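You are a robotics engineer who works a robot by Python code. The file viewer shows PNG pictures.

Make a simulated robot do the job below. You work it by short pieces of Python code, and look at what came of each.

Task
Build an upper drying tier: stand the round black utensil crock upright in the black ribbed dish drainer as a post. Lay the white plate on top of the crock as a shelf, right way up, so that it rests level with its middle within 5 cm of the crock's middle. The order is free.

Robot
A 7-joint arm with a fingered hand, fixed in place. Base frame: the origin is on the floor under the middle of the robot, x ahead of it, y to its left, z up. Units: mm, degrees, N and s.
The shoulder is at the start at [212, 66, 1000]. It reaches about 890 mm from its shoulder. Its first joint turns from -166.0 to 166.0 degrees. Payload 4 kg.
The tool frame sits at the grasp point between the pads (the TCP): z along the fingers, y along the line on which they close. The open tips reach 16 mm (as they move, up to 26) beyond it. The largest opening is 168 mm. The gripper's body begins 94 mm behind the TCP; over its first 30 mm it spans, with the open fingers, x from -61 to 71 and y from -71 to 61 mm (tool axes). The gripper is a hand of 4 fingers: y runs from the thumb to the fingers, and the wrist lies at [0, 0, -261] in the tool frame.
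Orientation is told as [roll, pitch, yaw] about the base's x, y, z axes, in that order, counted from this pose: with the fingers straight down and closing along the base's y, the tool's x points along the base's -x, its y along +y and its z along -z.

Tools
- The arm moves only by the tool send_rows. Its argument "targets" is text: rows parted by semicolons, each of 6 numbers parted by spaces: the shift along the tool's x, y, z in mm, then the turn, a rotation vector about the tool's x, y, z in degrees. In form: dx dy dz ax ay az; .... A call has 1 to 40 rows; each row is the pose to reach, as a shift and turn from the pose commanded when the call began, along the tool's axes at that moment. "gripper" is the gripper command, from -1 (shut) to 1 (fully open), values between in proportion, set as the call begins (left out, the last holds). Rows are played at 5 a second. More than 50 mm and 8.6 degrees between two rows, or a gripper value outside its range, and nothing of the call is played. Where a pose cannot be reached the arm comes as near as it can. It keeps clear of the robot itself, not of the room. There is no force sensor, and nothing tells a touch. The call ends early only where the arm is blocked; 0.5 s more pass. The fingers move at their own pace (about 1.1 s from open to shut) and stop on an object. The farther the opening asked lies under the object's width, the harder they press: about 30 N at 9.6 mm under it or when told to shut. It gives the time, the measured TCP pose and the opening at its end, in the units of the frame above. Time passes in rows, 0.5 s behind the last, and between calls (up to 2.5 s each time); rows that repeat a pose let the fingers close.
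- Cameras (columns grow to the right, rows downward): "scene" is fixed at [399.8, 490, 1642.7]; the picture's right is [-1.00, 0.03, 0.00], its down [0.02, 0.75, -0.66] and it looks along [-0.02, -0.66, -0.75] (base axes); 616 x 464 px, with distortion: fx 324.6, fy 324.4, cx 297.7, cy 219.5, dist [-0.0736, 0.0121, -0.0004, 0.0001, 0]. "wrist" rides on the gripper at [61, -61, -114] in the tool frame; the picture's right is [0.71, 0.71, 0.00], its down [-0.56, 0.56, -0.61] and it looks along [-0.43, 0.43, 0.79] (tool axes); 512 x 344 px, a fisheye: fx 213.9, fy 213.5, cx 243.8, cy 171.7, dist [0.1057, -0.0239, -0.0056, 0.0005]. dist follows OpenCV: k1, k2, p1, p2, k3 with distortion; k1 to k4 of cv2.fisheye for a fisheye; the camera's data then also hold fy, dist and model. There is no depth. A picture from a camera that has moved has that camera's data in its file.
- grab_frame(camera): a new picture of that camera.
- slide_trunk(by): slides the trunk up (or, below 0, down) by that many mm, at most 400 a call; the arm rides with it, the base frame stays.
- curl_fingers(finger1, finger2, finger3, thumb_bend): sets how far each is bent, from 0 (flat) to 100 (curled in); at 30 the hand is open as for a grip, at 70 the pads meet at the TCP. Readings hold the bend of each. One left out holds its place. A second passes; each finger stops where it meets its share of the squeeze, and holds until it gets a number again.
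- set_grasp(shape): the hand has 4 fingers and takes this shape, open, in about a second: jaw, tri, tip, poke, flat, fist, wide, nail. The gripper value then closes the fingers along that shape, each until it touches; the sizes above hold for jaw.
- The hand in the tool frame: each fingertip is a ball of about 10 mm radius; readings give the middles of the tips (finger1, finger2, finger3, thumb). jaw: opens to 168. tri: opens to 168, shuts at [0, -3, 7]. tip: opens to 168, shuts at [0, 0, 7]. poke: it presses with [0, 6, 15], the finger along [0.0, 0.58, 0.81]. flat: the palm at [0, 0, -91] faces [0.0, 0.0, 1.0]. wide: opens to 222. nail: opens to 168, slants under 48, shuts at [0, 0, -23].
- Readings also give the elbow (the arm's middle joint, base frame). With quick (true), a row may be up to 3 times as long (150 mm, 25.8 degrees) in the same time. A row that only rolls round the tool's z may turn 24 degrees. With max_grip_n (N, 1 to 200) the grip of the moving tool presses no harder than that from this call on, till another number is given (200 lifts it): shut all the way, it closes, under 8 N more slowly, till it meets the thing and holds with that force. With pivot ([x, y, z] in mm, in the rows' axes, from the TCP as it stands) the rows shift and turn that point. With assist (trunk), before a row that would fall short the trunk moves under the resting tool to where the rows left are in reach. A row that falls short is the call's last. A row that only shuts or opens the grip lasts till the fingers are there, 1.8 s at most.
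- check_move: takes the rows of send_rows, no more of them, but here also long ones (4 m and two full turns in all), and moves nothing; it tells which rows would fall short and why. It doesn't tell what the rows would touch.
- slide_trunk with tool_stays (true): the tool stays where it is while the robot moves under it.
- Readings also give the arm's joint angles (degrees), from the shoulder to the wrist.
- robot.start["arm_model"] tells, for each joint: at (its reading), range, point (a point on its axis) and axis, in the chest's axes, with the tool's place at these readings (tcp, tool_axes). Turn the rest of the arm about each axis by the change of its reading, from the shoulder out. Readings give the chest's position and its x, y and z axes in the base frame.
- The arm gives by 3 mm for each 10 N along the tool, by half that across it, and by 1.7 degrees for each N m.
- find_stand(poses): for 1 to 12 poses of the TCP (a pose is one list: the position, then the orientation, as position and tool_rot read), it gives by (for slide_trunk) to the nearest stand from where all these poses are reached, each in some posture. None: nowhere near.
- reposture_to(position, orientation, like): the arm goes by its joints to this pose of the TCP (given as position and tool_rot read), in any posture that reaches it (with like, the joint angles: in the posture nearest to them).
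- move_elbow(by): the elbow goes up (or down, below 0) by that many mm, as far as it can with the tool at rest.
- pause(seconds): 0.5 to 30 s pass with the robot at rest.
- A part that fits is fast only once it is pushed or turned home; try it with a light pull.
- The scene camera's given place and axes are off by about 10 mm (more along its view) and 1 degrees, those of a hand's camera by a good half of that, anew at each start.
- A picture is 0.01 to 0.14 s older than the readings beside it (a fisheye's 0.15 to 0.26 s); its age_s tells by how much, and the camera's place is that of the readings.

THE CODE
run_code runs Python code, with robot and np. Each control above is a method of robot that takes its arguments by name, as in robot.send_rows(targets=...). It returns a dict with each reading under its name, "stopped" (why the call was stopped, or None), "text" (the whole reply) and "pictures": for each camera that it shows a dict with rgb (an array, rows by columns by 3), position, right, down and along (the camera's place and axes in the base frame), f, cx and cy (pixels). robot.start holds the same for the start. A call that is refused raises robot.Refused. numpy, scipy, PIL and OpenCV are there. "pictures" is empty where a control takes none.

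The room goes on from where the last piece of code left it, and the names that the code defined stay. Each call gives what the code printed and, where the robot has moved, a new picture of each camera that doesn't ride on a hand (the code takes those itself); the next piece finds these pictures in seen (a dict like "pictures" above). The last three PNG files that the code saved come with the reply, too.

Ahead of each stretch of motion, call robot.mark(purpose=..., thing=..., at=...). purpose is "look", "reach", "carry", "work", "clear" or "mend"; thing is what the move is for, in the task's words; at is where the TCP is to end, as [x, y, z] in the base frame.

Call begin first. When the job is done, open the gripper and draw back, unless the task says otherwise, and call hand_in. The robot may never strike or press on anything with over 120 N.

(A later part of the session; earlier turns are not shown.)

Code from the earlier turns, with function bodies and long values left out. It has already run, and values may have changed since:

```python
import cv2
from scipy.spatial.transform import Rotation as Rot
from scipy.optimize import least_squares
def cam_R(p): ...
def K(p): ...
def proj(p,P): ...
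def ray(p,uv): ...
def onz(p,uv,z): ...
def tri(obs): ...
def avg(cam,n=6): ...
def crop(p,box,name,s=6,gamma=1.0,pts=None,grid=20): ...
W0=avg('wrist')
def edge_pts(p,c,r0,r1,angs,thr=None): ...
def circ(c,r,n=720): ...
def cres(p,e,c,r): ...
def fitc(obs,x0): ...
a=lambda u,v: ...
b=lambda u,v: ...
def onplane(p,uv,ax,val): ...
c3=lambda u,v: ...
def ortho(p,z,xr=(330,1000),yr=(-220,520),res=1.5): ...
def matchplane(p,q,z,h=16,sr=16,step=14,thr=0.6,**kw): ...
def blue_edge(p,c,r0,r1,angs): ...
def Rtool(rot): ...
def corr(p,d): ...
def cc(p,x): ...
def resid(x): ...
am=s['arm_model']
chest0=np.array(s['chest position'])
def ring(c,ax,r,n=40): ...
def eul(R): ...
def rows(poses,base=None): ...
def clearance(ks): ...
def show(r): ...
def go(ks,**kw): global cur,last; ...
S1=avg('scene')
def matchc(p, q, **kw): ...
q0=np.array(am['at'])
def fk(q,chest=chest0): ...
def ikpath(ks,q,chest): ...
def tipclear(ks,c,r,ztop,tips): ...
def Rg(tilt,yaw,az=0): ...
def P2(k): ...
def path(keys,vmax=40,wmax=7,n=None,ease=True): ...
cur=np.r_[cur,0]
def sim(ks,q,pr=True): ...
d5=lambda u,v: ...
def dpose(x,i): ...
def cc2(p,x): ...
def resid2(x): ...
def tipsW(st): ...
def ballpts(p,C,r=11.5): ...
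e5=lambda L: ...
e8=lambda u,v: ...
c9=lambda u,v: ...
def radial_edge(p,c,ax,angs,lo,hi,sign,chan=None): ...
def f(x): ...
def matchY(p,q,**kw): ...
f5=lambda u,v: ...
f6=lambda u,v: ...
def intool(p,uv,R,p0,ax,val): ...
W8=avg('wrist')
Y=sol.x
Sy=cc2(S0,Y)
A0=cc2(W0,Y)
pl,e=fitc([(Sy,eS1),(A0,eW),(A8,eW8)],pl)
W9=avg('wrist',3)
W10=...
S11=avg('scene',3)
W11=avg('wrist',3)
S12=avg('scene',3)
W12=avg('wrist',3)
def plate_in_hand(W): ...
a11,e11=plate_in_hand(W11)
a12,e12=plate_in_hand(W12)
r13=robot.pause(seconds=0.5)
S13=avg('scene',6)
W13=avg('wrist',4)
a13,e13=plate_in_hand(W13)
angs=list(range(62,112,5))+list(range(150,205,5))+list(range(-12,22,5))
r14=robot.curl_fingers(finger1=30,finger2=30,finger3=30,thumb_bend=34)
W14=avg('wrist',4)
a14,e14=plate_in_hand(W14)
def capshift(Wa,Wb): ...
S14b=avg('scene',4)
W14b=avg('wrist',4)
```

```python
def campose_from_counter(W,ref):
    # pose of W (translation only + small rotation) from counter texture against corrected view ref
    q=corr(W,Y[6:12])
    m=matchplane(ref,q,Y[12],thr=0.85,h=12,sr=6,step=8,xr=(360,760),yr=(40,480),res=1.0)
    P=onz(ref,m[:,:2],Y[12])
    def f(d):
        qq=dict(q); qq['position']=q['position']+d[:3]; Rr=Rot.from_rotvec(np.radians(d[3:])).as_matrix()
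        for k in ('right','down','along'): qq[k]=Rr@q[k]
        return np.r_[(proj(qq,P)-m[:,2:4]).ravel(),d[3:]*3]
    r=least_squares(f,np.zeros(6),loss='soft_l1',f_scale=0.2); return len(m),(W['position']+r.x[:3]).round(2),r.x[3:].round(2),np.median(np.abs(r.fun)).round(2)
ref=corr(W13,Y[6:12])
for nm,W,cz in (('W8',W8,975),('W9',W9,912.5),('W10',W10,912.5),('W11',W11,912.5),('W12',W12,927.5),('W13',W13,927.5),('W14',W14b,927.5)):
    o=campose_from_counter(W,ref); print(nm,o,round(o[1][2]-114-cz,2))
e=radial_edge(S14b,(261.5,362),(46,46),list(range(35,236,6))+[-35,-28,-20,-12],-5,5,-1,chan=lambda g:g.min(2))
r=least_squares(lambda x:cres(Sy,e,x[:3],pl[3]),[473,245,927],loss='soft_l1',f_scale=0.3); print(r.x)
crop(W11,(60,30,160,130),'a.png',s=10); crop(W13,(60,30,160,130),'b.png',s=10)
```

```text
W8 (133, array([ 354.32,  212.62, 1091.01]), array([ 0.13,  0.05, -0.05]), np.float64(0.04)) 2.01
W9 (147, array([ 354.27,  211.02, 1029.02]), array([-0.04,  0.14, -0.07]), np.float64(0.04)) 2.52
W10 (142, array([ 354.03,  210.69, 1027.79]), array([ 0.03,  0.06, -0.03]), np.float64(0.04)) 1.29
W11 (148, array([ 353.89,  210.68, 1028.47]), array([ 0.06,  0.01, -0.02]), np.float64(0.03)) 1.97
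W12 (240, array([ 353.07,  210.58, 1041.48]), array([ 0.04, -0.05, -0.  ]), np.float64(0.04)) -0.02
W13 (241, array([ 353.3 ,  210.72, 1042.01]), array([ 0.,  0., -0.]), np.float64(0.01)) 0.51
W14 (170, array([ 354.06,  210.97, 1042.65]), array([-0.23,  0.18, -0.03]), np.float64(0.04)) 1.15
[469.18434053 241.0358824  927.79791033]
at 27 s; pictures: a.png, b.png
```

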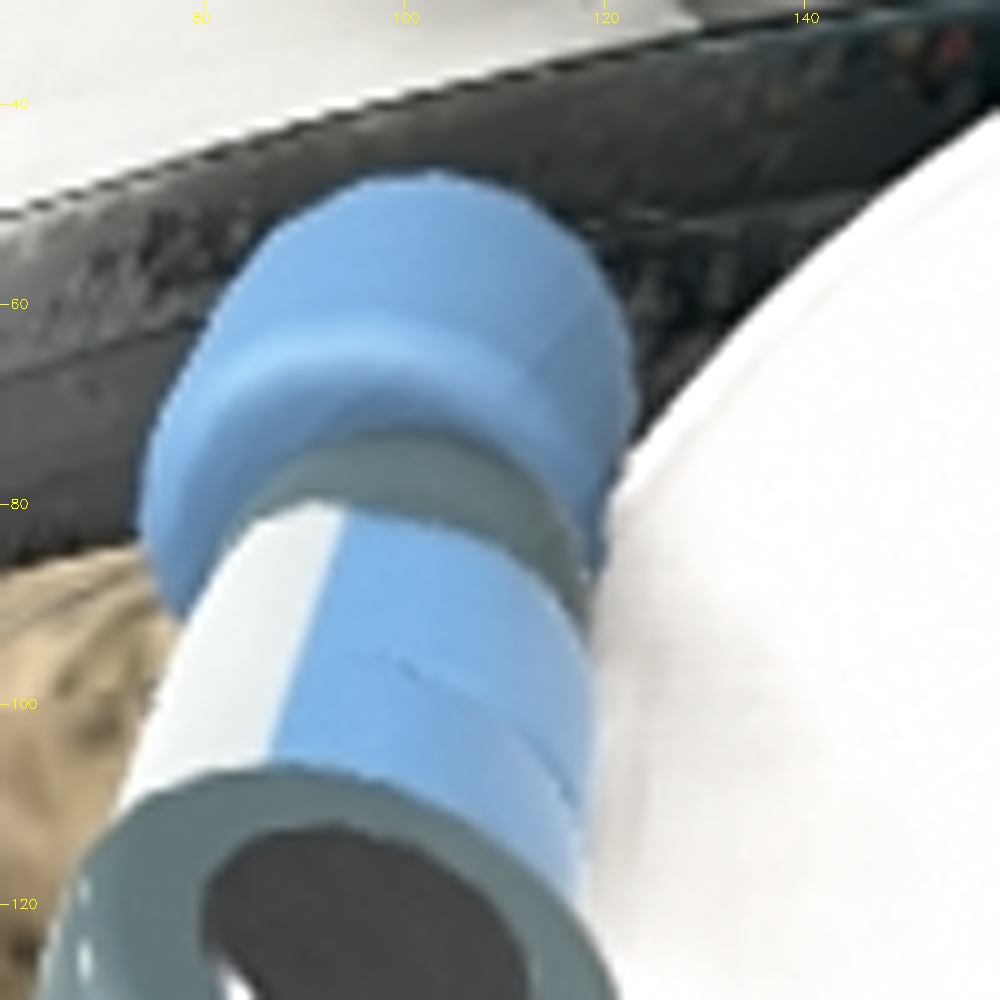

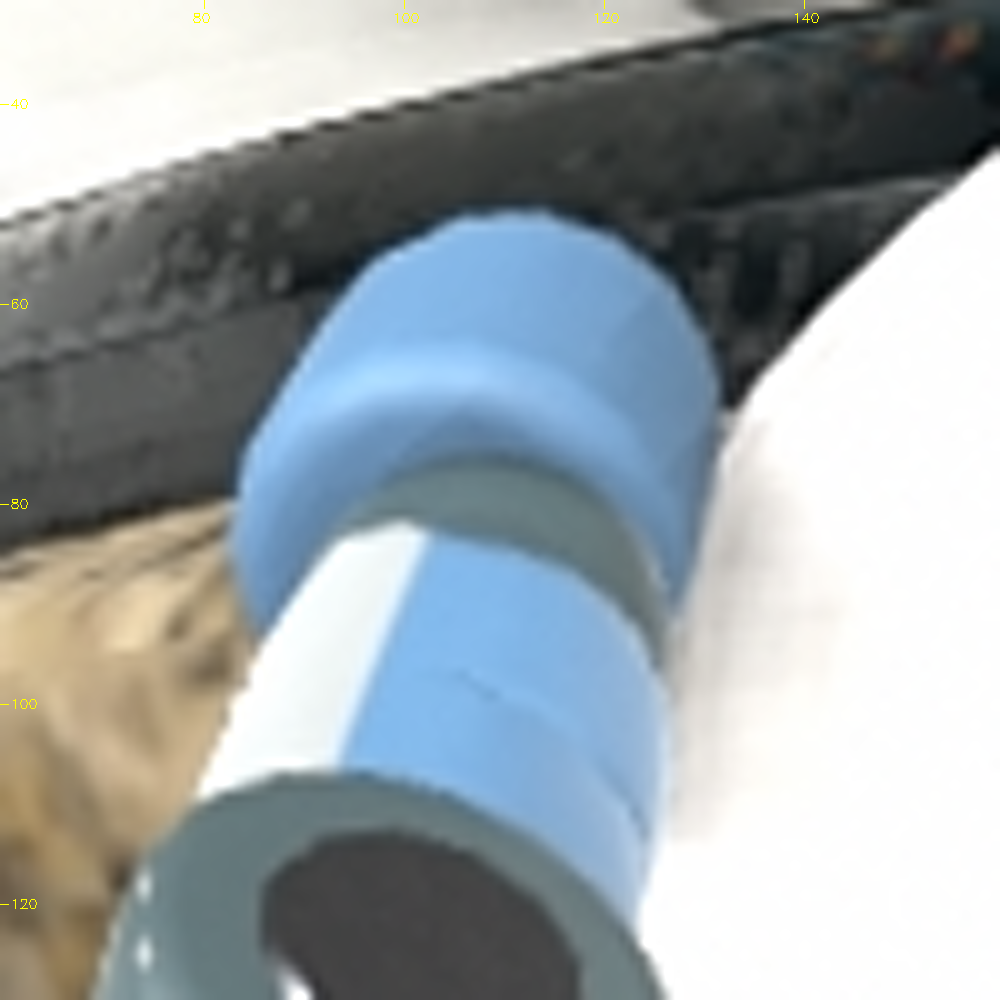

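```python
crop(W0,(120,0,300,140),'a.png',s=8,gamma=0.6)
crop(W14b,(150,0,450,110),'b.png',s=5,gamma=0.6)
crop(S14b,(285,220,545,464),'c.png',s=5,gamma=0.7)
q=corr(W14b,Y[6:12])
e=radial_edge(W14b,(283,168),(125,96),list(range(-200,-75,6))+list(range(84,130,6)),-14,14,-1,chan=lambda g:g.min(2))
r=least_squares(lambda x:cres(q,e,[x[0],x[1],W14b['position'][2]-115.9],99.9),[469,241],loss='soft_l1',f_scale=0.3); print(r.x,np.median(np.abs(r.fun)))
c_t=Rtool(r14['tool_rot']).T@(np.r_[r.x,0]-np.r_[W14b['position'][:2]+[86.3,0],0]); print(c_t,[np.hypot(c_t[0]-x,c_t[1]) for x in (101.8,-101.8)])
```

```text
[468.1334514  240.88683383] 0.23557669180138419
[ 1.09991685 41.37817081  0.07221861] [np.float64(108.86992130639248), np.float64(110.90782618061125)]
at 27 s; pictures: a.png, b.png, c.png
```

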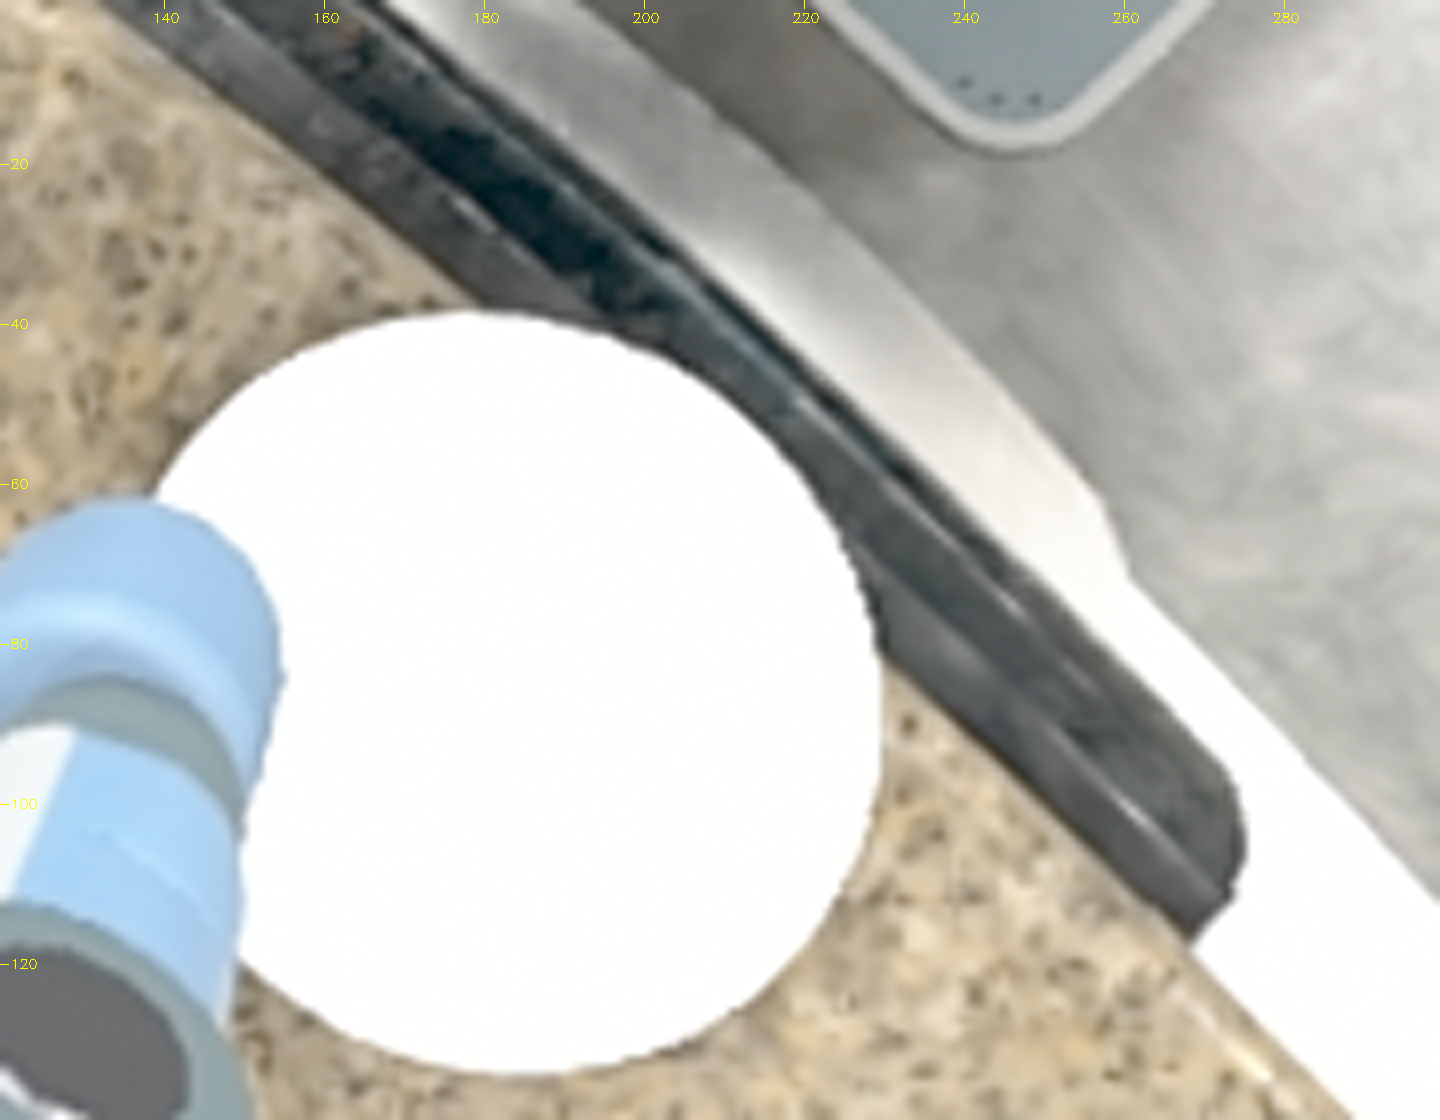

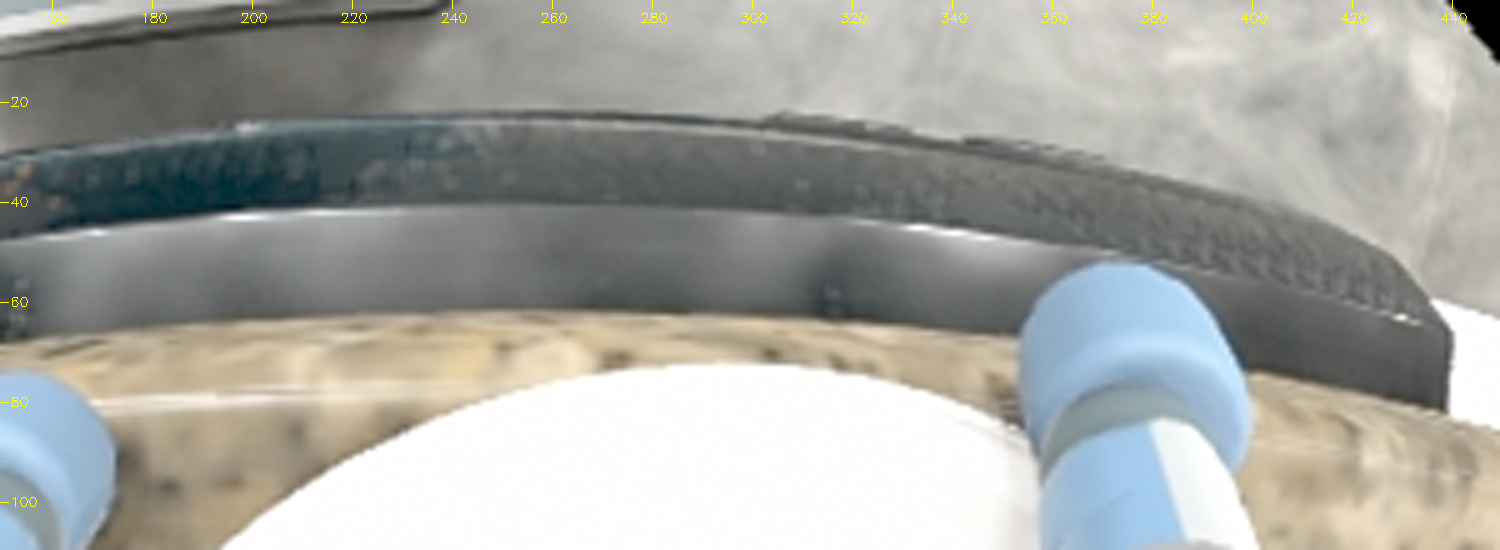

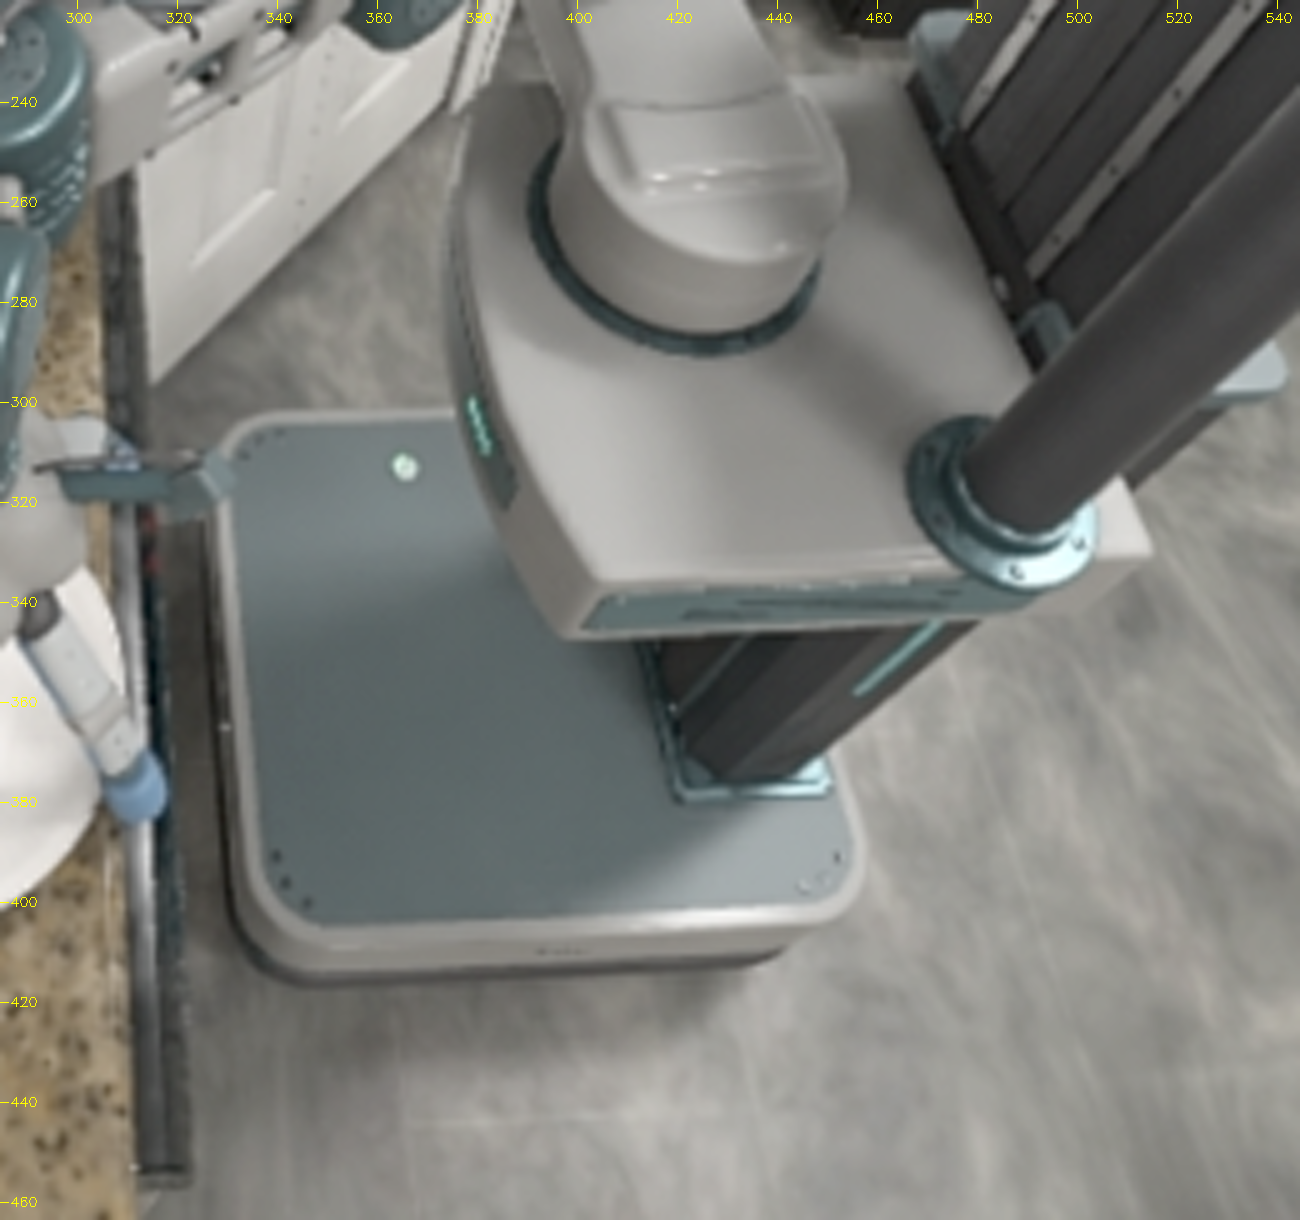

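```python
A14=corr(W14b,Y[6:12])
g8=lambda L:np.array(L)/8+[120,0]-.44; g5=lambda L:np.array(L)/5+[150,0]-.4; h5=lambda L:np.array(L)/5+[285,220]-.4
def lineY(obs):
    def f(x):
        o=[]
        for p,uv in obs:
            d=ray(p,uv); t=(x[1]-p['position'][2])/d[:,2]; o.append(p['position'][0]+d[:,0]*t-x[0])
        return np.concatenate(o)
    r=least_squares(f,[350,880]); return r.x.round(1),r.fun.round(1)
print('counter edge',lineY([(A0,g8([(300,158),(480,305),(890,655),(1190,945)])),(A14,g5([(200,328),(550,310),(900,322),(1350,388)]))]))
print('DW top front',lineY([(A0,g8([(300,80),(470,215),(1080,770),(1200,880)])),(A14,g5([(230,217),(500,206),(950,231),(1400,318)]))]))
print('DW outer',lineY([(A0,g8([(680,262),(900,460),(1100,645)])),(A14,g5([(250,123),(550,112),(900,132),(1200,178)]))]))
print('DW end',tri([(A0,g8([(1230,895)])[0]),(A14,g5([(1450,335)])[0]),(Sy,h5([(172,1170)])[0])]))
print('block',onz(Sy,h5([(598,580),(1152,548),(455,300),(470,90),(1005,500)]),1065-230).round())
print('J1 ring',onz(Sy,h5([(528,210),(820,270),(700,355)]),1065-230).round())
```

```text
counter edge (array([368.1, 891.1]), array([ 0.9,  0.8, -1.5, -0.5,  1. ,  0.2, -0.4, -0.5]))
DW top front (array([354.7, 883.5]), array([ 0.6, -0.1,  0.5, -1.1,  0.1,  0. , -0. , -0.1]))
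DW outer (array([339.8, 794.3]), array([ 1.1,  0.4, -1.6,  1. ,  0.7, -0. , -1.5]))
DW end (array([356.00118088, 412.39415079, 853.52138489]), [array([0.5, 0.6]), array([-0.6, -1.2]), array([-0.5, -0.6])])
block [[ 125.  167.  835.]
 [-172.  163.  835.]
 [ 170.    4.  835.]
 [ 135. -146.  835.]
 [-103.  133.  835.]]
J1 ring [[116. -56. 835.]
 [-47. -10. 835.]
 [ 39.  42. 835.]]
at 27 s; pictures: none, as the robot has not moved
```

```python
rg=np.array(am['range'],float)
P0=np.array(am['point'],float); A0_=np.array(am['axis'],float); A0_/=np.linalg.norm(A0_,axis=1)[:,None]; t0=np.array(am['tcp'],float); R0=np.array(am['tool_axes'],float).T
def rod(a,th):
    Kx=np.array([[0,-a[2],a[1]],[a[2],0,-a[0]],[-a[1],a[0],0]]); return np.eye(3)+np.sin(th)*Kx+(1-np.cos(th))*Kx@Kx
def fk(q,chest=chest0):
    R=np.eye(3); T=np.zeros(3); P=np.zeros((7,3)); A=np.zeros((7,3))
    for i in range(7):
        P[i]=R@P0[i]+T; A[i]=R@A0_[i]; r=rod(A0_[i],np.radians(q[i]-q0[i])); T=T+R@(P0[i]-r@P0[i]); R=R@r
    return P+chest,A,R@t0+T+chest,R@R0
def seg(a_,b_,n): return a_+(b_-a_)*np.linspace(0,1,n)[:,None]
def body(q,cz):
    P,A,t,R=fk(q,np.array([0,0,cz])); z=R[:,2]
    up=seg(P[2],P[3],6); fo=np.vstack([seg(P[3],P[4],5),P[5]]); ha=seg(P[5],t-110*z,4); cam=(t+R@[61,-61,-114])[None]
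    return P,A,t,R,up,fo,ha,cam
def selfclear(q,cz):
    P,A,t,R,up,fo,ha,cam=body(q,cz)
    pts=np.vstack([up,fo,ha,cam]); rad=np.r_[[50]*6,[45]*6,[42,42,50,62],[25]]
    pole=np.hypot(pts[:,0]+103,pts[:,1]-133)-30-rad
    col=np.linalg.norm(np.maximum(np.c_[pts[:,0]+125,np.abs(pts[:,1])-110,pts[:,2]-1150],0),axis=1)-rad
    blk=np.linalg.norm(np.maximum(np.c_[pts[:,0]-170,np.abs(pts[:,1])-167,pts[:,2]-(cz-230)],0),axis=1)-rad
    l1=np.vstack([seg(P[0]+[0,0,-20],np.r_[P[1,:2],P[0,2]+10],4),P[1],P[2]]); rl=np.array([85,75,65,55,55,50])
    lk=(np.linalg.norm(pts[7:,None]-l1[None],axis=2)-rl-rad[7:,None]).min()
    uh=(np.linalg.norm(pts[12:,None]-up[None],axis=2)-48-rad[12:,None]).min()
    l1p=np.hypot(l1[:,0]+103,l1[:,1]-133).min()-30-55
    return min(pole.min(),col.min(),blk.min(),lk,uh,l1p)
def roomclear(q,cz):
    P,A,t,R,up,fo,ha,cam=body(q,cz)
    pts=np.vstack([up,fo,ha,cam,P[1]]); rad=np.r_[[50]*6,[45]*6,[42,42,50,62],[25],[60]]
    cnt=np.linalg.norm(np.maximum(np.c_[338-pts[:,0],pts[:,2]-880],0),axis=1)-rad
    cn2=np.linalg.norm(np.maximum(np.c_[368-pts[:,0],pts[:,2]-908],0),axis=1)-rad
    wall=np.linalg.norm(np.maximum(np.c_[350-pts[:,0],pts[:,1]+200],0),axis=1)-rad
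    door=((pts[:,1]+378)-(pts[:,0]-287))/np.sqrt(2)-rad-30; door[pts[:,0]>380]=999
    cab=np.linalg.norm(np.maximum(np.c_[635-pts[:,0],1365-pts[:,2]],0),axis=1)-rad
    return min(cnt.min(),cn2.min(),wall.min(),door.min(),cab.min())
def ik(p,Rt,qi,cz,w=0.01):
    def f(x):
        _,_,t,R=fk(x,np.array([0,0,cz])); E=R@Rt.T; return np.r_[t-p,286*0.5*np.array([E[2,1]-E[1,2],E[0,2]-E[2,0],E[1,0]-E[0,1]]),50*(3-np.trace(E)),w*(x-qi)]
    r=least_squares(f,np.clip(qi,rg[:,0]+1,rg[:,1]-1),bounds=(rg[:,0],rg[:,1]),max_nfev=60); return r.x,np.linalg.norm(r.fun[:7])
rng=np.random.default_rng(0)
def search(k,czs,n=10):
    p,Rt=P2(k); out=[]
    for cz in czs:
        for _ in range(n):
            qi=rng.uniform(rg[:,0],rg[:,1])*0.8; q,e=ik(p,Rt,qi,cz)
            if e<1: out.append((min(selfclear(q,cz),roomclear(q,cz),3*np.minimum(q-rg[:,0],rg[:,1]-q).min()),cz,q))
    return sorted(out,key=lambda o:-o[0])
import time; t_=time.time()
for yy in (160,241,330):
  for psi in (-15,0,15):
    c=np.array([412,yy]); tp=c-87*np.array([np.cos(np.radians(psi)),np.sin(np.radians(psi))])
    o=search([tp[0],tp[1],917,82,-45,psi],(540,700,900,1090),n=6)
    print(yy,psi,[(round(a_),b_,c_.round().astype(int).tolist()) for a_,b_,c_ in o[:3]])
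print(time.time()-t_)
```

```text
160 -15 [(12, 540, [-35, 65, -53, 64, -80, 74, 32]), (0, 1090, [0, -135, 61, 120, 74, 59, 59]), (-25, 700, [-129, 58, -23, 123, 84, 7, -35])]
160 0 [(43, 540, [-19, 33, -59, 76, -61, 74, 13]), (10, 540, [-14, 30, -53, 64, -81, 74, 33]), (-14, 900, [154, 135, 19, 130, 73, -12, 11])]
160 15 [(52, 540, [-2, 4, -60, 82, -53, 69, 3]), (0, 540, [17, 0, -52, 65, -84, 59, 33]), (-15, 540, [155, -3, -66, 75, 37, -112, 172])]
241 -15 [(0, 540, [-71, 124, -51, 66, -84, 52, 31]), (-41, 1090, [-148, 76, 63, 119, 82, -4, 46])]
241 0 [(39, 540, [-44, 68, -56, 75, -68, 64, 17]), (30, 540, [-56, 79, -58, 85, -54, 61, 2]), (0, 1090, [-5, -135, 61, 123, 74, 49, 60])]
241 15 [(-28, 1090, [-152, 134, 49, 147, -16, -98, -61]), (-41, 540, [-65, 54, -58, 97, -8, 58, -39]), (-70, 700, [-129, 125, -45, 134, -11, 9, -45])]
330 -15 [(0, 1090, [-45, -77, 65, 110, 84, 47, 46]), (-29, 1090, [-130, 50, 65, 110, 83, 6, 40])]
330 0 [(0, 1090, [-18, -114, 65, 110, 84, 42, 45]), (-14, 700, [-124, 41, -13, 114, 81, 6, -33]), (-14, 900, [-124, 41, 12, 147, 80, -4, 23])]
330 15 [(-35, 900, [-164, 103, 12, 135, 56, -30, 0]), (-36, 700, [-148, 91, -20, 119, 41, 1, -39]), (-39, 700, [-144, 87, -22, 121, 41, 2, -39])]
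39.53795146942139
at 27 s; pictures: none, as the robot has not moved
```

```python
def best(k,cz,seeds):
    p,Rt=P2(k); out=[]
    for qi in seeds:
        q,e=ik(p,Rt,np.array(qi,float),cz)
        if e<1: out.append((round(min(selfclear(q,cz),roomclear(q,cz))),round(np.minimum(q-rg[:,0],rg[:,1]-q).min()),q.round().astype(int).tolist()))
    return sorted(out,key=lambda o:-min(o[0],3*o[1]))[:1]
def pinch(c,psi,z,tilt=82,d=87):
    tp=np.array(c)-d*np.array([np.cos(np.radians(psi)),np.sin(np.radians(psi))]); return np.array([tp[0],tp[1],z,tilt,-45,psi])
seedsI=[[-19,33,-59,76,-61,74,13],[-2,4,-60,82,-53,69,3],[-44,68,-56,75,-68,64,17],[-30,30,-60,90,-30,70,-20],[-50,50,-60,90,0,60,-45],[20,-20,-55,80,-40,70,0]]
seedsII=[[0,-135,61,120,74,59,59],[-45,-77,65,110,84,47,46],[20,-120,50,110,70,50,50]]
for yy in (150,200,241):
  for psi in (0,10):
    for cz in (540,600,660): print('I',yy,psi,cz,best(pinch([415,yy],psi,917),cz,seedsI))
for yy in (241,330):
  for psi in (-25,-12): print('II',yy,psi,best(pinch([408,yy],psi,917),1095,seedsII))
for psi in (-20,-10,0):
    for cz in (700,800): print('place I',psi,cz,best(pinch([528,-65],psi,1110),cz,seedsI))
for psi in (-60,-40,-20,0): print('place II',psi,best(pinch([528,-65],psi,1110),1095,seedsII+[[90,-130,10,130,70,0,0]]))
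```

```text
I 150 0 540 [(47, 24, [-16, 30, -59, 76, -60, 74, 12])]
I 150 0 600 [(29, 11, [-5, 27, -73, 92, -65, 66, 15])]
I 150 0 660 [(29, 0, [8, 22, -84, 102, -76, 59, 24])]
I 150 10 540 [(53, 24, [-5, 11, -60, 80, -54, 71, 5])]
I 150 10 600 [(50, 11, [5, 9, -73, 97, -60, 62, 8])]
I 150 10 660 [(37, 0, [20, 6, -84, 109, -71, 52, 15])]
I 200 0 540 [(37, 18, [-30, 48, -58, 75, -66, 70, 17])]
I 200 0 600 [(30, 12, [-17, 43, -71, 89, -72, 63, 21])]
I 200 0 660 [(28, 0, [-9, 39, -84, 102, -76, 59, 24])]
I 200 10 540 [(49, 23, [-18, 27, -59, 78, -61, 68, 11])]
I 200 10 600 [(30, 12, [-6, 25, -72, 94, -67, 59, 14])]
I 200 10 660 [(22, 0, [4, 22, -84, 107, -72, 53, 18])]
I 241 0 540 [(41, 16, [-43, 68, -56, 76, -68, 64, 17])]
I 241 0 600 [(38, 13, [-33, 62, -71, 92, -70, 59, 17])]
I 241 0 660 [(44, 1, [-20, 53, -83, 100, -79, 56, 26])]
I 241 10 540 [(36, 18, [-28, 42, -57, 77, -66, 64, 16])]
I 241 10 600 [(27, 11, [-15, 38, -70, 91, -73, 56, 20])]
I 241 10 660 [(25, 1, [-5, 34, -83, 103, -78, 50, 23])]
II 241 -25 [(58, 6, [-37, -85, 64, 115, 78, 57, 55])]
II 241 -12 [(70, 15, [-28, -107, 60, 125, 69, 55, 65])]
II 330 -25 [(58, 0, [-71, -35, 66, 109, 84, 42, 45])]
II 330 -12 [(70, 3, [-43, -82, 65, 112, 81, 47, 49])]
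place I -20 700 [(64, 37, [-22, 37, -47, 87, 9, 57, -52])]
place I -20 800 [(52, 16, [-2, 36, -68, 116, -22, 48, -31])]
place I -10 700 [(75, 36, [30, 4, -47, 79, -48, 57, -5])]
place I -10 800 [(72, 17, [33, 10, -67, 112, -48, 43, -13])]
place I 0 700 [(74, 39, [46, -20, -43, 81, -45, 52, -11])]
place I 0 800 [(74, 23, [50, -10, -61, 113, -50, 35, -17])]
place II -60 [(107, 0, [-75, 42, 20, 134, 84, 6, 20])]
place II -40 []
place II -20 []
place II 0 []
at 27 s; pictures: none, as the robot has not moved
```

```python
robot.mark(purpose='mend',thing='white plate',at=[468,240,950])
ks=np.array([[439.3,211.4,936,0,-45,0],[441,213,950,0,-45,0],[450,222,958,0,-45,0],[461,233,958,0,-45,0],[467,239,953,0,-45,0],[468.3,240.3,950,0,-45,0]])
r15=go(ks,gripper=1); print(r15['shape'])
S15=avg('scene',3); W15=avg('wrist',3)
def plate_scene(S,c0,angs):
    uv=proj(Sy,circ(c0,pl[3],90)); c=(uv.max(0)+uv.min(0))/2; ax=(uv.max(0)-uv.min(0))/2
    e=radial_edge(S,c,ax,angs,-6,6,-1,chan=lambda g:g.min(2))
    r=least_squares(lambda x:cres(Sy,e,[x[0],x[1],c0[2]],pl[3]),c0[:2],loss='cauchy',f_scale=0.5); return r.x.round(1),np.median(np.abs(r.fun)).round(2)
print(plate_scene(S15,[469,241,927.5],list(range(62,115,5))+list(range(150,205,5))+list(range(-12,22,5))))
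crop(W15,(0,0,512,344),'b.png',s=3,pts=[proj(corr(W15,Y[6:12]),circ([469,241,927.5],pl[3],60))])
```

```text
{'stopped': None, 'clock': 29.0, 'position': [467.6, 242.1, 950.1], 'tool_rot': [0.1, 0.2, -45.1], 'finger_gap': 219.5, 'bend': [9.0, 9.0, 7.0, 4.0], 'fingertips': [[120.3, 0.7, -11.2], [0.6, 119.7, -11.1], [-122.2, 0.5, -11.7], [0.2, -120.3, -11.5]], 'joint angles': [65.7, -111.0, 57.4, 32.9, -26.6, 89.6, 27.0], 'elbow': [297.5, 17.9, 1180.8], 'chest position': [-0.1, -0.3, 1065.1]}
err [-0.7  1.8  0.1] [ 0.21  0.07 -0.1 ]
wide
(array([469.4, 241.2]), np.float64(0.43))
at 29 s; pictures: scene, b.png
```

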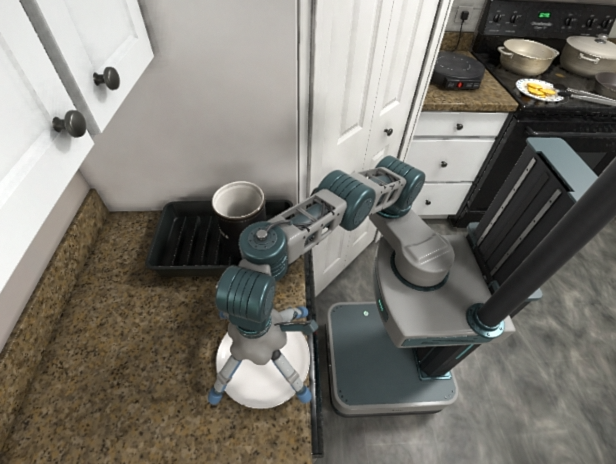

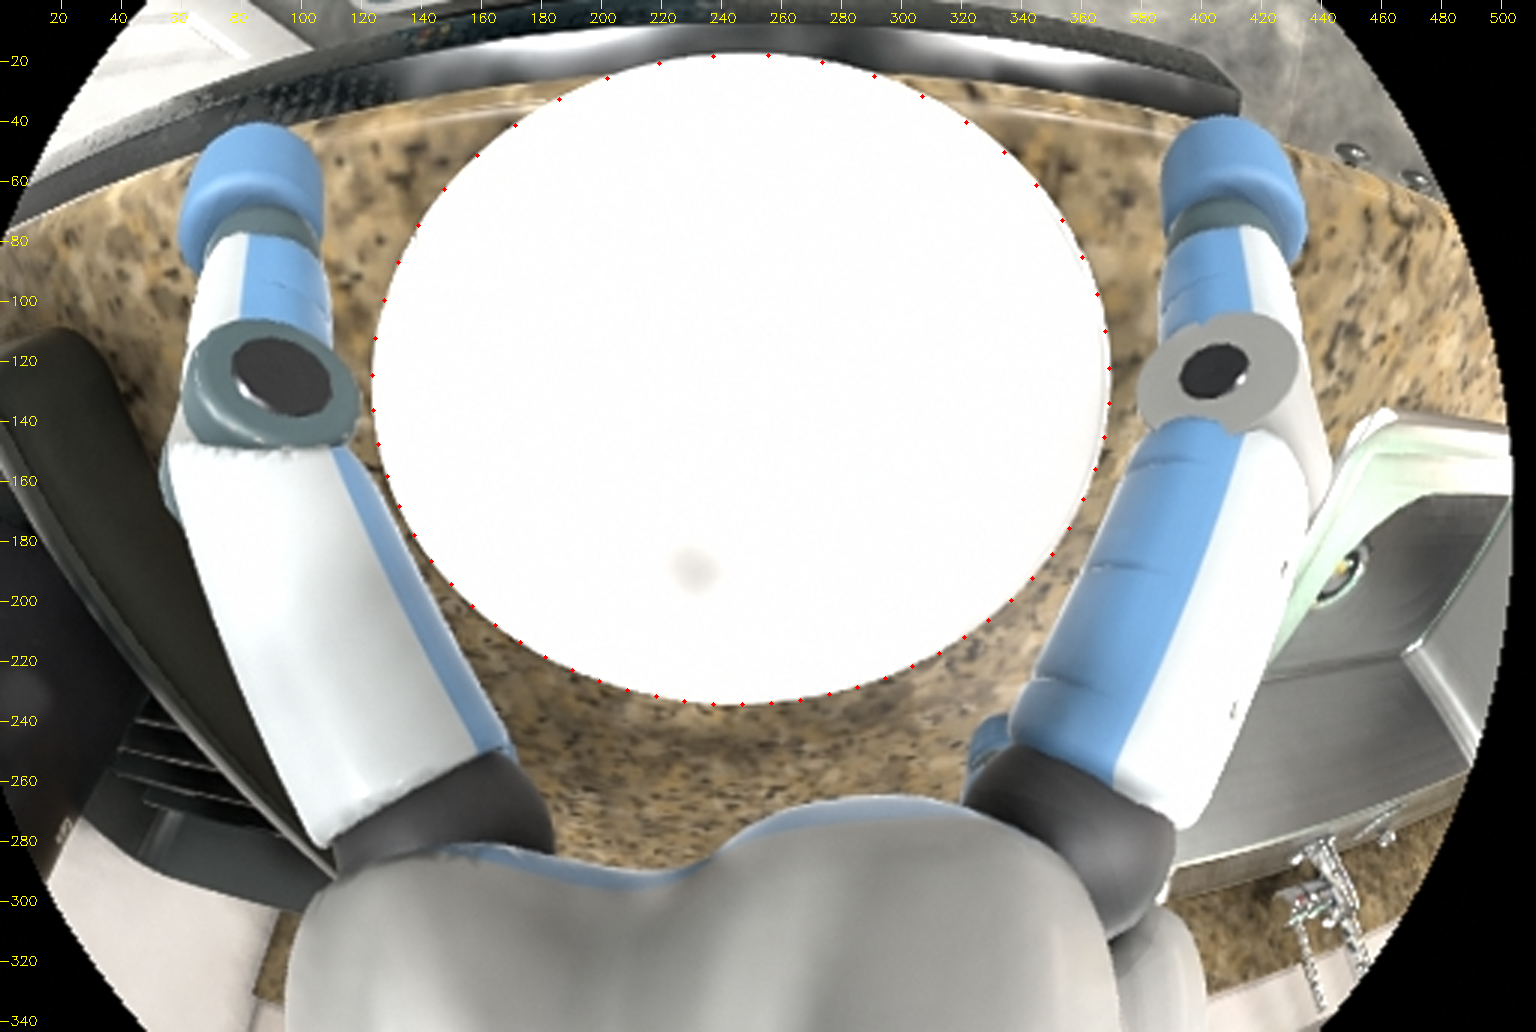

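```python
def posel(k): p,R=P2(k); return [float(v) for v in np.r_[p,eul(R)].round(2)]
for yy in (200,220,241):
    pre=pinch([414,yy],5,917,d=140); gr=pinch([414,yy],5,917,d=85)
    print(yy,robot.find_stand(poses=[posel(pre),posel(gr)])['text'])
    for cz in (530,560,600): print('  ',cz,best(pre,cz,seedsI),best(gr,cz,seedsI))
print(robot.find_stand(poses=[posel(pinch([528,-65],-10,1110))])['text'])
def jpath(qa,qb,cz,n=11):
    for t in np.linspace(0,1,n):
        q=np.array(qa)*(1-t)+np.array(qb)*t; P,A,tt,R=fk(q,np.array([0,0,cz])); print(round(t,1),tt.round(),R[:,2].round(2),'wr',P[5].round(),round(selfclear(q,cz)),round(roomclear(q,cz)))
pre=pinch([414,220],5,917,d=140); qb=best(pre,560,seedsI)[0][2]
ka=[380,215,1010,10,-45,0]
for cz in (1065,900):
    qa,e=ik(*P2(ka),np.array(r15['joint angles']),cz); print(qa.round(),e); jpath(qa,qb,cz)
```

```text
200 by: -500.0
   530 [(24, 24, [-34, 37, -57, 70, -60, 82, 13])] [(43, 22, [-26, 38, -56, 73, -62, 70, 14])]
   560 [(15, 20, [-28, 34, -64, 78, -63, 78, 16])] [(33, 18, [-19, 36, -63, 82, -66, 66, 15])]
   600 [(6, 11, [-21, 32, -73, 88, -66, 74, 18])] [(26, 13, [-12, 34, -71, 91, -70, 61, 18])]
220 by: None
   530 [(14, 22, [-39, 44, -57, 70, -62, 79, 15])] [(38, 19, [-31, 46, -55, 73, -65, 68, 16])]
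   560 [(6, 19, [-33, 41, -64, 78, -65, 76, 18])] [(32, 15, [-24, 43, -62, 81, -69, 64, 18])]
   600 [(-1, 11, [-26, 38, -73, 88, -68, 72, 20])] [(28, 11, [-16, 40, -71, 90, -73, 60, 21])]
241 by: None
   530 [(7, 19, [-45, 52, -56, 70, -65, 76, 17])] [(38, 16, [-37, 55, -54, 72, -68, 66, 18])]
   560 [(1, 16, [-38, 49, -63, 78, -68, 73, 20])] [(35, 12, [-29, 51, -61, 79, -72, 62, 21])]
   600 [(-3, 12, [-31, 45, -72, 87, -71, 69, 22])] [(30, 10, [-22, 48, -70, 90, -74, 58, 21])]
by: -200.0
[  89. -135.   54.   26.  -68.   98.   68.] 0.008945483194216772
0.0 [ 380.  215. 1010.] [ 0.17 -0.   -0.98] wr [ 335.  215. 1267.] 125 148
0.1 [ 438.  190. 1086.] [ 0.25  0.09 -0.96] wr [ 374.  166. 1338.] 125 143
0.2 [ 481.  164. 1159.] [ 0.33  0.17 -0.93] wr [ 394.  120. 1401.] 125 117
0.3 [ 508.  140. 1225.] [ 0.43  0.23 -0.87] wr [ 395.   81. 1453.] 125 103
0.4 [ 517.  122. 1284.] [ 0.54  0.26 -0.8 ] wr [ 376.   54. 1493.] 125 107
0.5 [ 508.  112. 1333.] [ 0.64  0.27 -0.72] wr [ 340.   41. 1520.] 125 108
0.6 [ 482.  111. 1373.] [ 0.74  0.27 -0.62] wr [ 289.   42. 1534.] 125 98
0.7 [ 443.  121. 1401.] [ 0.83  0.24 -0.51] wr [ 227.   59. 1534.] 125 94
0.8 [ 392.  141. 1419.] [ 0.9   0.2  -0.39] wr [ 157.   90. 1520.] 125 95
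0.9 [ 334.  170. 1425.] [ 0.95  0.14 -0.26] wr [  85.  133. 1494.] 69 102
1.0 [ 272.  206. 1422.] [ 0.99  0.08 -0.14] wr [  15.  185. 1457.] 5 114
[  59. -117.   33.   28.  -21.  115.   32.] 0.001128550179518633
0.0 [ 380.  215. 1010.] [ 0.17  0.   -0.98] wr [ 335.  215. 1267.] 125 132
0.1 [ 430.  194. 1061.] [ 0.27  0.1  -0.96] wr [ 359.  168. 1310.] 125 111
0.2 [ 465.  171. 1108.] [ 0.38  0.17 -0.91] wr [ 366.  125. 1346.] 125 92
0.3 [ 484.  149. 1152.] [ 0.49  0.23 -0.84] wr [ 356.   90. 1372.] 125 76
0.4 [ 486.  130. 1190.] [ 0.6   0.25 -0.76] wr [ 330.   64. 1388.] 125 64
0.5 [ 473.  119. 1222.] [ 0.7   0.26 -0.66] wr [ 290.   51. 1395.] 125 56
0.6 [ 446.  116. 1247.] [ 0.79  0.25 -0.56] wr [ 240.   52. 1392.] 125 52
0.7 [ 410.  123. 1263.] [ 0.87  0.22 -0.45] wr [ 183.   67. 1380.] 125 53
0.8 [ 366.  141. 1270.] [ 0.92  0.18 -0.34] wr [ 125.   95. 1359.] 117 57
0.9 [ 318.  170. 1268.] [ 0.96  0.13 -0.23] wr [  67.  136. 1329.] 57 66
1.0 [ 272.  206. 1257.] [ 0.99  0.08 -0.14] wr [  15.  185. 1292.] 5 79
at 29 s; pictures: scene
```

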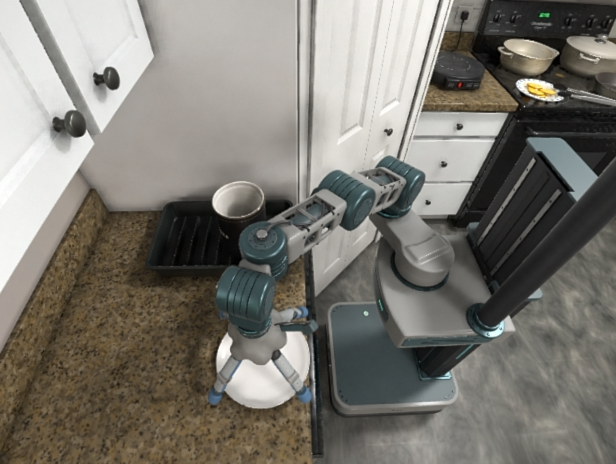

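```python
for yy in (165,180):
  for psi in (0,5,10):
    pre=pinch([414,yy],psi,917,d=132); gr=pinch([414,yy],psi,917,d=84)
    print(yy,psi,robot.find_stand(poses=[posel(pre),posel(gr)])['text'],robot.find_stand(poses=[posel(gr)])['text'])
    for cz in (540,575): print('  ',cz,best(pre,cz,seedsI),best(gr,cz,seedsI))
pre=pinch([414,170],5,917+520,d=132)
print(robot.check_move(targets=rows([P2(pre)]))['text'])
```

```text
165 0 by: -500.0 by: -400.0
   540 [(26, 24, [-28, 35, -60, 72, -60, 82, 14])] [(43, 22, [-20, 35, -59, 76, -62, 72, 13])]
   575 [(16, 16, [-21, 32, -68, 82, -63, 78, 16])] [(33, 17, [-13, 33, -67, 85, -65, 68, 15])]
165 5 by: -400.0 by: -400.0
   540 [(45, 23, [-21, 23, -61, 73, -58, 82, 12])] [(52, 25, [-14, 25, -59, 77, -59, 71, 11])]
   575 [(34, 15, [-15, 21, -69, 83, -61, 77, 14])] [(39, 17, [-8, 24, -67, 87, -63, 66, 12])]
165 10 by: -400.0 by: -400.0
   540 [(58, 22, [-16, 13, -62, 75, -53, 80, 7])] [(55, 23, [-11, 17, -61, 81, -52, 70, 3])]
   575 [(54, 15, [-9, 11, -69, 85, -58, 75, 11])] [(52, 17, [-2, 15, -67, 90, -60, 64, 9])]
180 0 by: -500.0 by: -400.0
   540 [(19, 23, [-32, 40, -60, 72, -61, 81, 15])] [(39, 21, [-24, 41, -58, 75, -63, 71, 15])]
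   575 [(10, 16, [-25, 37, -68, 82, -65, 77, 17])] [(32, 17, [-17, 38, -66, 85, -67, 67, 17])]
180 5 by: -500.0 by: -400.0
   540 [(35, 24, [-25, 29, -60, 73, -60, 81, 13])] [(46, 23, [-18, 30, -59, 77, -61, 70, 12])]
   575 [(24, 16, [-19, 26, -68, 83, -63, 76, 15])] [(34, 17, [-11, 29, -67, 87, -65, 65, 14])]
180 10 by: -400.0 by: -400.0
   540 [(59, 23, [-19, 17, -61, 74, -58, 80, 11])] [(56, 25, [-12, 20, -59, 79, -59, 69, 9])]
   575 [(46, 15, [-12, 16, -69, 85, -60, 75, 12])] [(45, 17, [-6, 19, -67, 89, -62, 63, 11])]
would fall short: row 1 (row 1: joint 2, 6 at its end (1 is at the shoulder); short by 317.0 mm and 50.0 degrees; another posture of the arm reaches the last pose; with assist the robot looks for a place from which the rows are in reach)
fingertips at the last pose, as now bent (base frame): [[253.0, 241.0, 1355.0], [277.0, 243.0, 1523.0], [291.0, 73.0, 1525.0], [268.0, 72.0, 1355.0]]
at 29 s; pictures: scene
```

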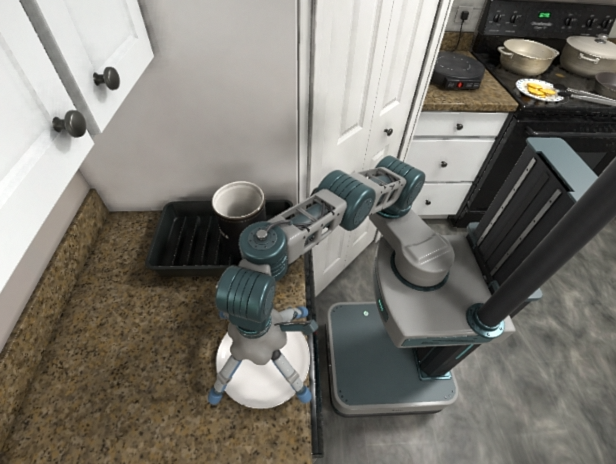

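```python
robot.mark(purpose='mend',thing='white plate',at=[412,175,915])
Gd=np.array([468.5,240.3,914.5,0,-45,0])
r16=go(np.array([cur+(Gd-cur)*t for t in (0.3,0.65,0.9,1.0)]))
Ge=np.array([410.5,173,914.5,0,-45,0])
kd=path([cur,Ge],n=9); kd=np.vstack([cur,kd])
r17=go(kd,gripper=0.895)
S17=avg('scene',3); W17=avg('wrist',3)
print(plate_scene(S17,[412,175,927.5],list(range(62,115,5))+list(range(150,205,5))+list(range(-12,22,5))))
crop(W17,(0,0,512,344),'b.png',s=3,pts=[proj(corr(W17,Y[6:12]),circ([412,175,927.5],pl[3],60))])
```

```text
{'stopped': None, 'clock': 30.1, 'position': [468.5, 240.6, 913.5], 'tool_rot': [0.1, 0.1, -45.1], 'finger_gap': 219.5, 'bend': [9.0, 9.0, 7.0, 4.0], 'fingertips': [[120.3, 0.7, -11.2], [0.6, 119.7, -11.1], [-122.2, 0.5, -11.7], [0.2, -120.3, -11.5]], 'joint angles': [70.9, -115.3, 65.6, 24.7, -28.0, 89.7, 27.5], 'elbow': [295.8, 20.3, 1141.6], 'chest position': [-0.0, -0.2, 1065.1]}
err [ 0.   0.3 -1. ] [ 0.14 -0.   -0.1 ]
{'stopped': None, 'clock': 32.6, 'position': [411.6, 173.1, 915.6], 'tool_rot': [0.4, 0.1, -45.0], 'finger_gap': 210.9, 'bend': [13.0, 13.0, 13.0, 4.0], 'fingertips': [[115.2, 0.4, -8.0], [0.0, 115.4, -6.8], [-114.8, -0.7, -7.2], [-0.4, -114.5, -7.3]], 'joint angles': [103.2, -136.9, 67.7, 22.0, -57.0, 89.9, 45.8], 'elbow': [233.0, -19.8, 1140.2], 'chest position': [0.5, 0.2, 1073.6]}
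err [1.1 0.1 1.1] [ 0.35 -0.21 -0.  ]
(array([413.1, 177.3]), np.float64(0.32))
at 33 s; pictures: scene, b.png
```

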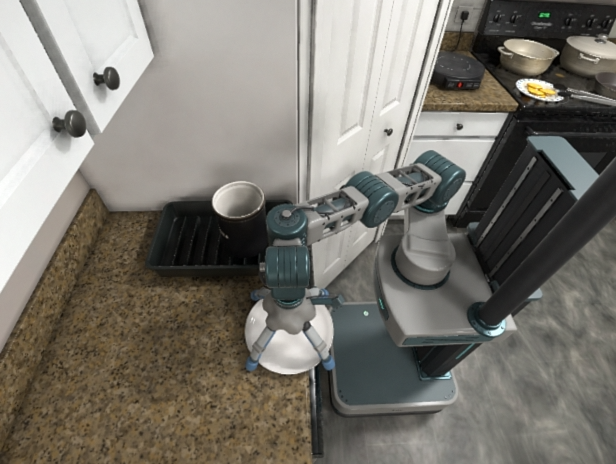

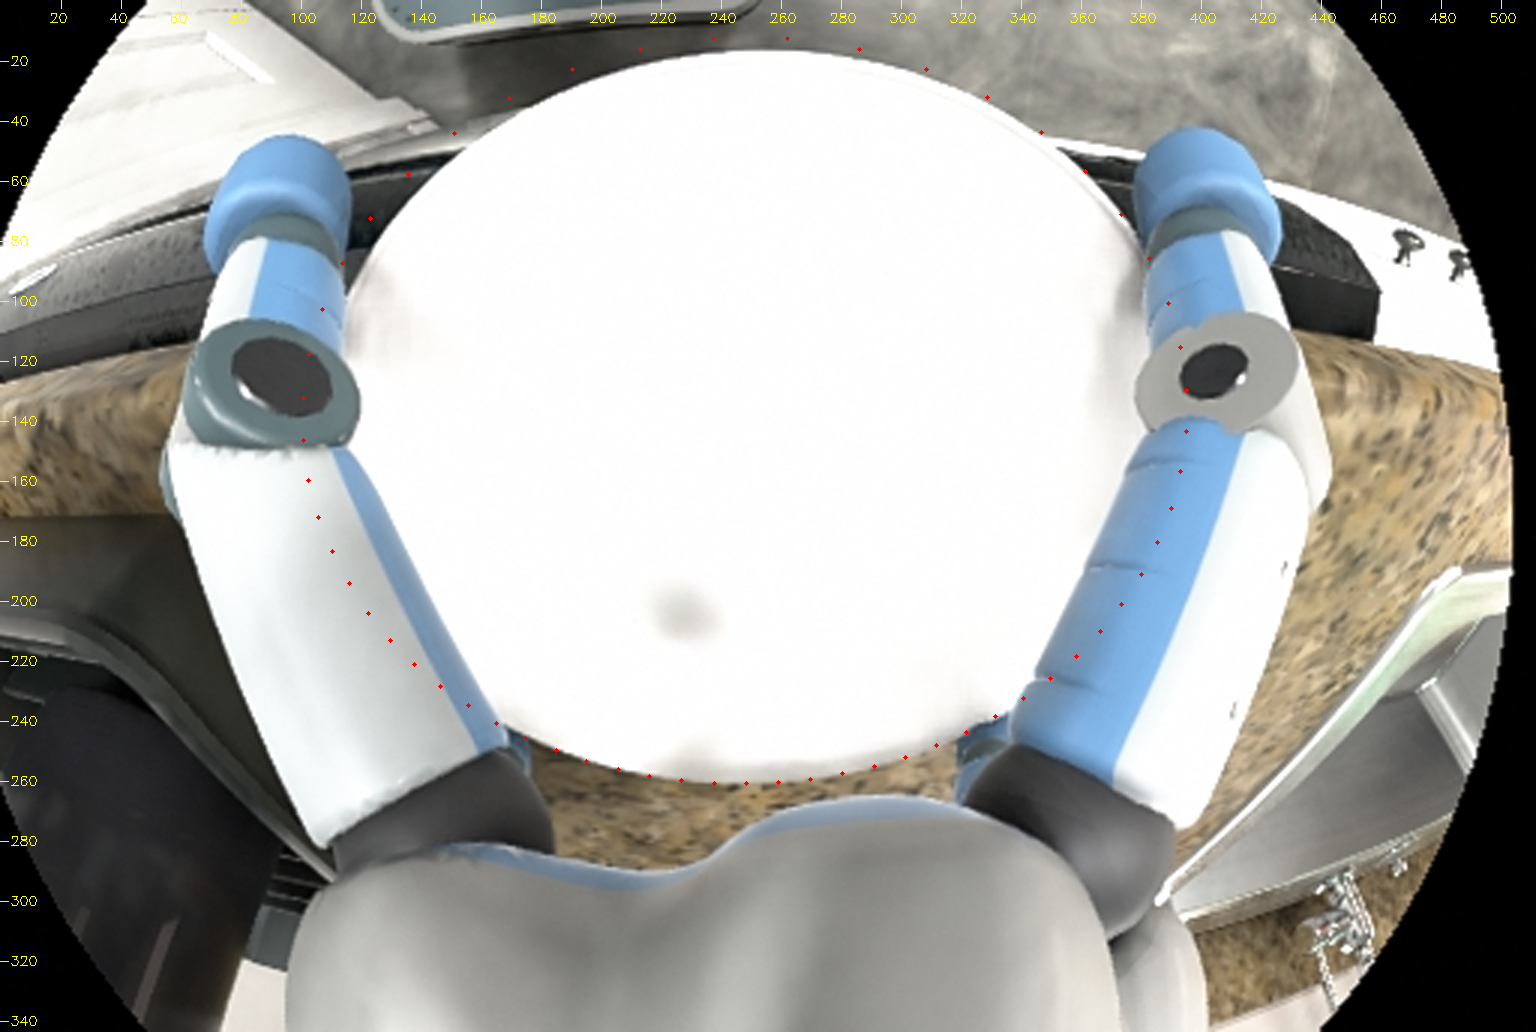

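```python
robot.mark(purpose='reach',thing='white plate',at=[285,155,920])
ka=np.array([405,180,1030,14,-45,5])
ksA=np.array([[410.8,174,z,0,-45,0] for z in (921,935,952)])
ksB=path([ksA[-1],[410,176,990,5,-45,2],ka],n=5)
print(robot.check_move(targets=rows([P2(k) for k in np.vstack([ksA,ksB])]))['text'])
pre=pinch([413,177],10,920,d=135); cz_f=570; qb=best(pre,cz_f,seedsI); print(pre,qb); qb=qb[0][2]
qa,e=ik(*P2(ka),np.array(r17['joint angles']),1073); qa,e=ik(*P2(ka),qa,950); print(qa.round(),e); jpath(qa,qb,950)
```

```text
every row is in reach
fingertips at the last pose, as now bent (base frame): [[318.0, 254.0, 1019.0], [475.0, 268.0, 1057.0], [490.0, 106.0, 1057.0], [332.0, 92.0, 1019.0]]
[280.05095334 153.55749601 920.          82.         -45.          10.        ] [(51, 17, [-14, 15, -67, 82, -59, 77, 12])]
[  72. -120.   31.   39.  -44.  104.   40.] 0.005897847290477164
0.0 [ 405.  180. 1030.] [ 0.24  0.02 -0.97] wr [ 342.  174. 1283.] 125 155
0.1 [ 436.  157. 1084.] [ 0.32  0.11 -0.94] wr [ 354.  129. 1329.] 125 135
0.2 [ 457.  134. 1133.] [ 0.4   0.18 -0.9 ] wr [ 352.   87. 1367.] 125 122
0.3 [ 466.  114. 1178.] [ 0.49  0.23 -0.84] wr [ 337.   53. 1396.] 125 103
0.4 [ 463.   98. 1217.] [ 0.59  0.27 -0.76] wr [ 310.   28. 1416.] 125 87
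0.5 [ 450.   88. 1249.] [ 0.68  0.29 -0.68] wr [ 274.   13. 1426.] 125 73
0.6 [ 428.   85. 1274.] [ 0.76  0.29 -0.58] wr [ 229.   10. 1426.] 125 62
0.7 [ 397.   90. 1292.] [ 0.84  0.28 -0.48] wr [ 179.   18. 1416.] 125 56
0.8 [ 361.  103. 1302.] [ 0.9   0.25 -0.37] wr [ 127.   38. 1398.] 125 52
0.9 [ 321.  125. 1305.] [ 0.94  0.22 -0.25] wr [  75.   69. 1371.] 100 53
1.0 [ 279.  154. 1300.] [ 0.97  0.18 -0.14] wr [  25.  108. 1337.] 51 57
at 33 s; pictures: scene
```

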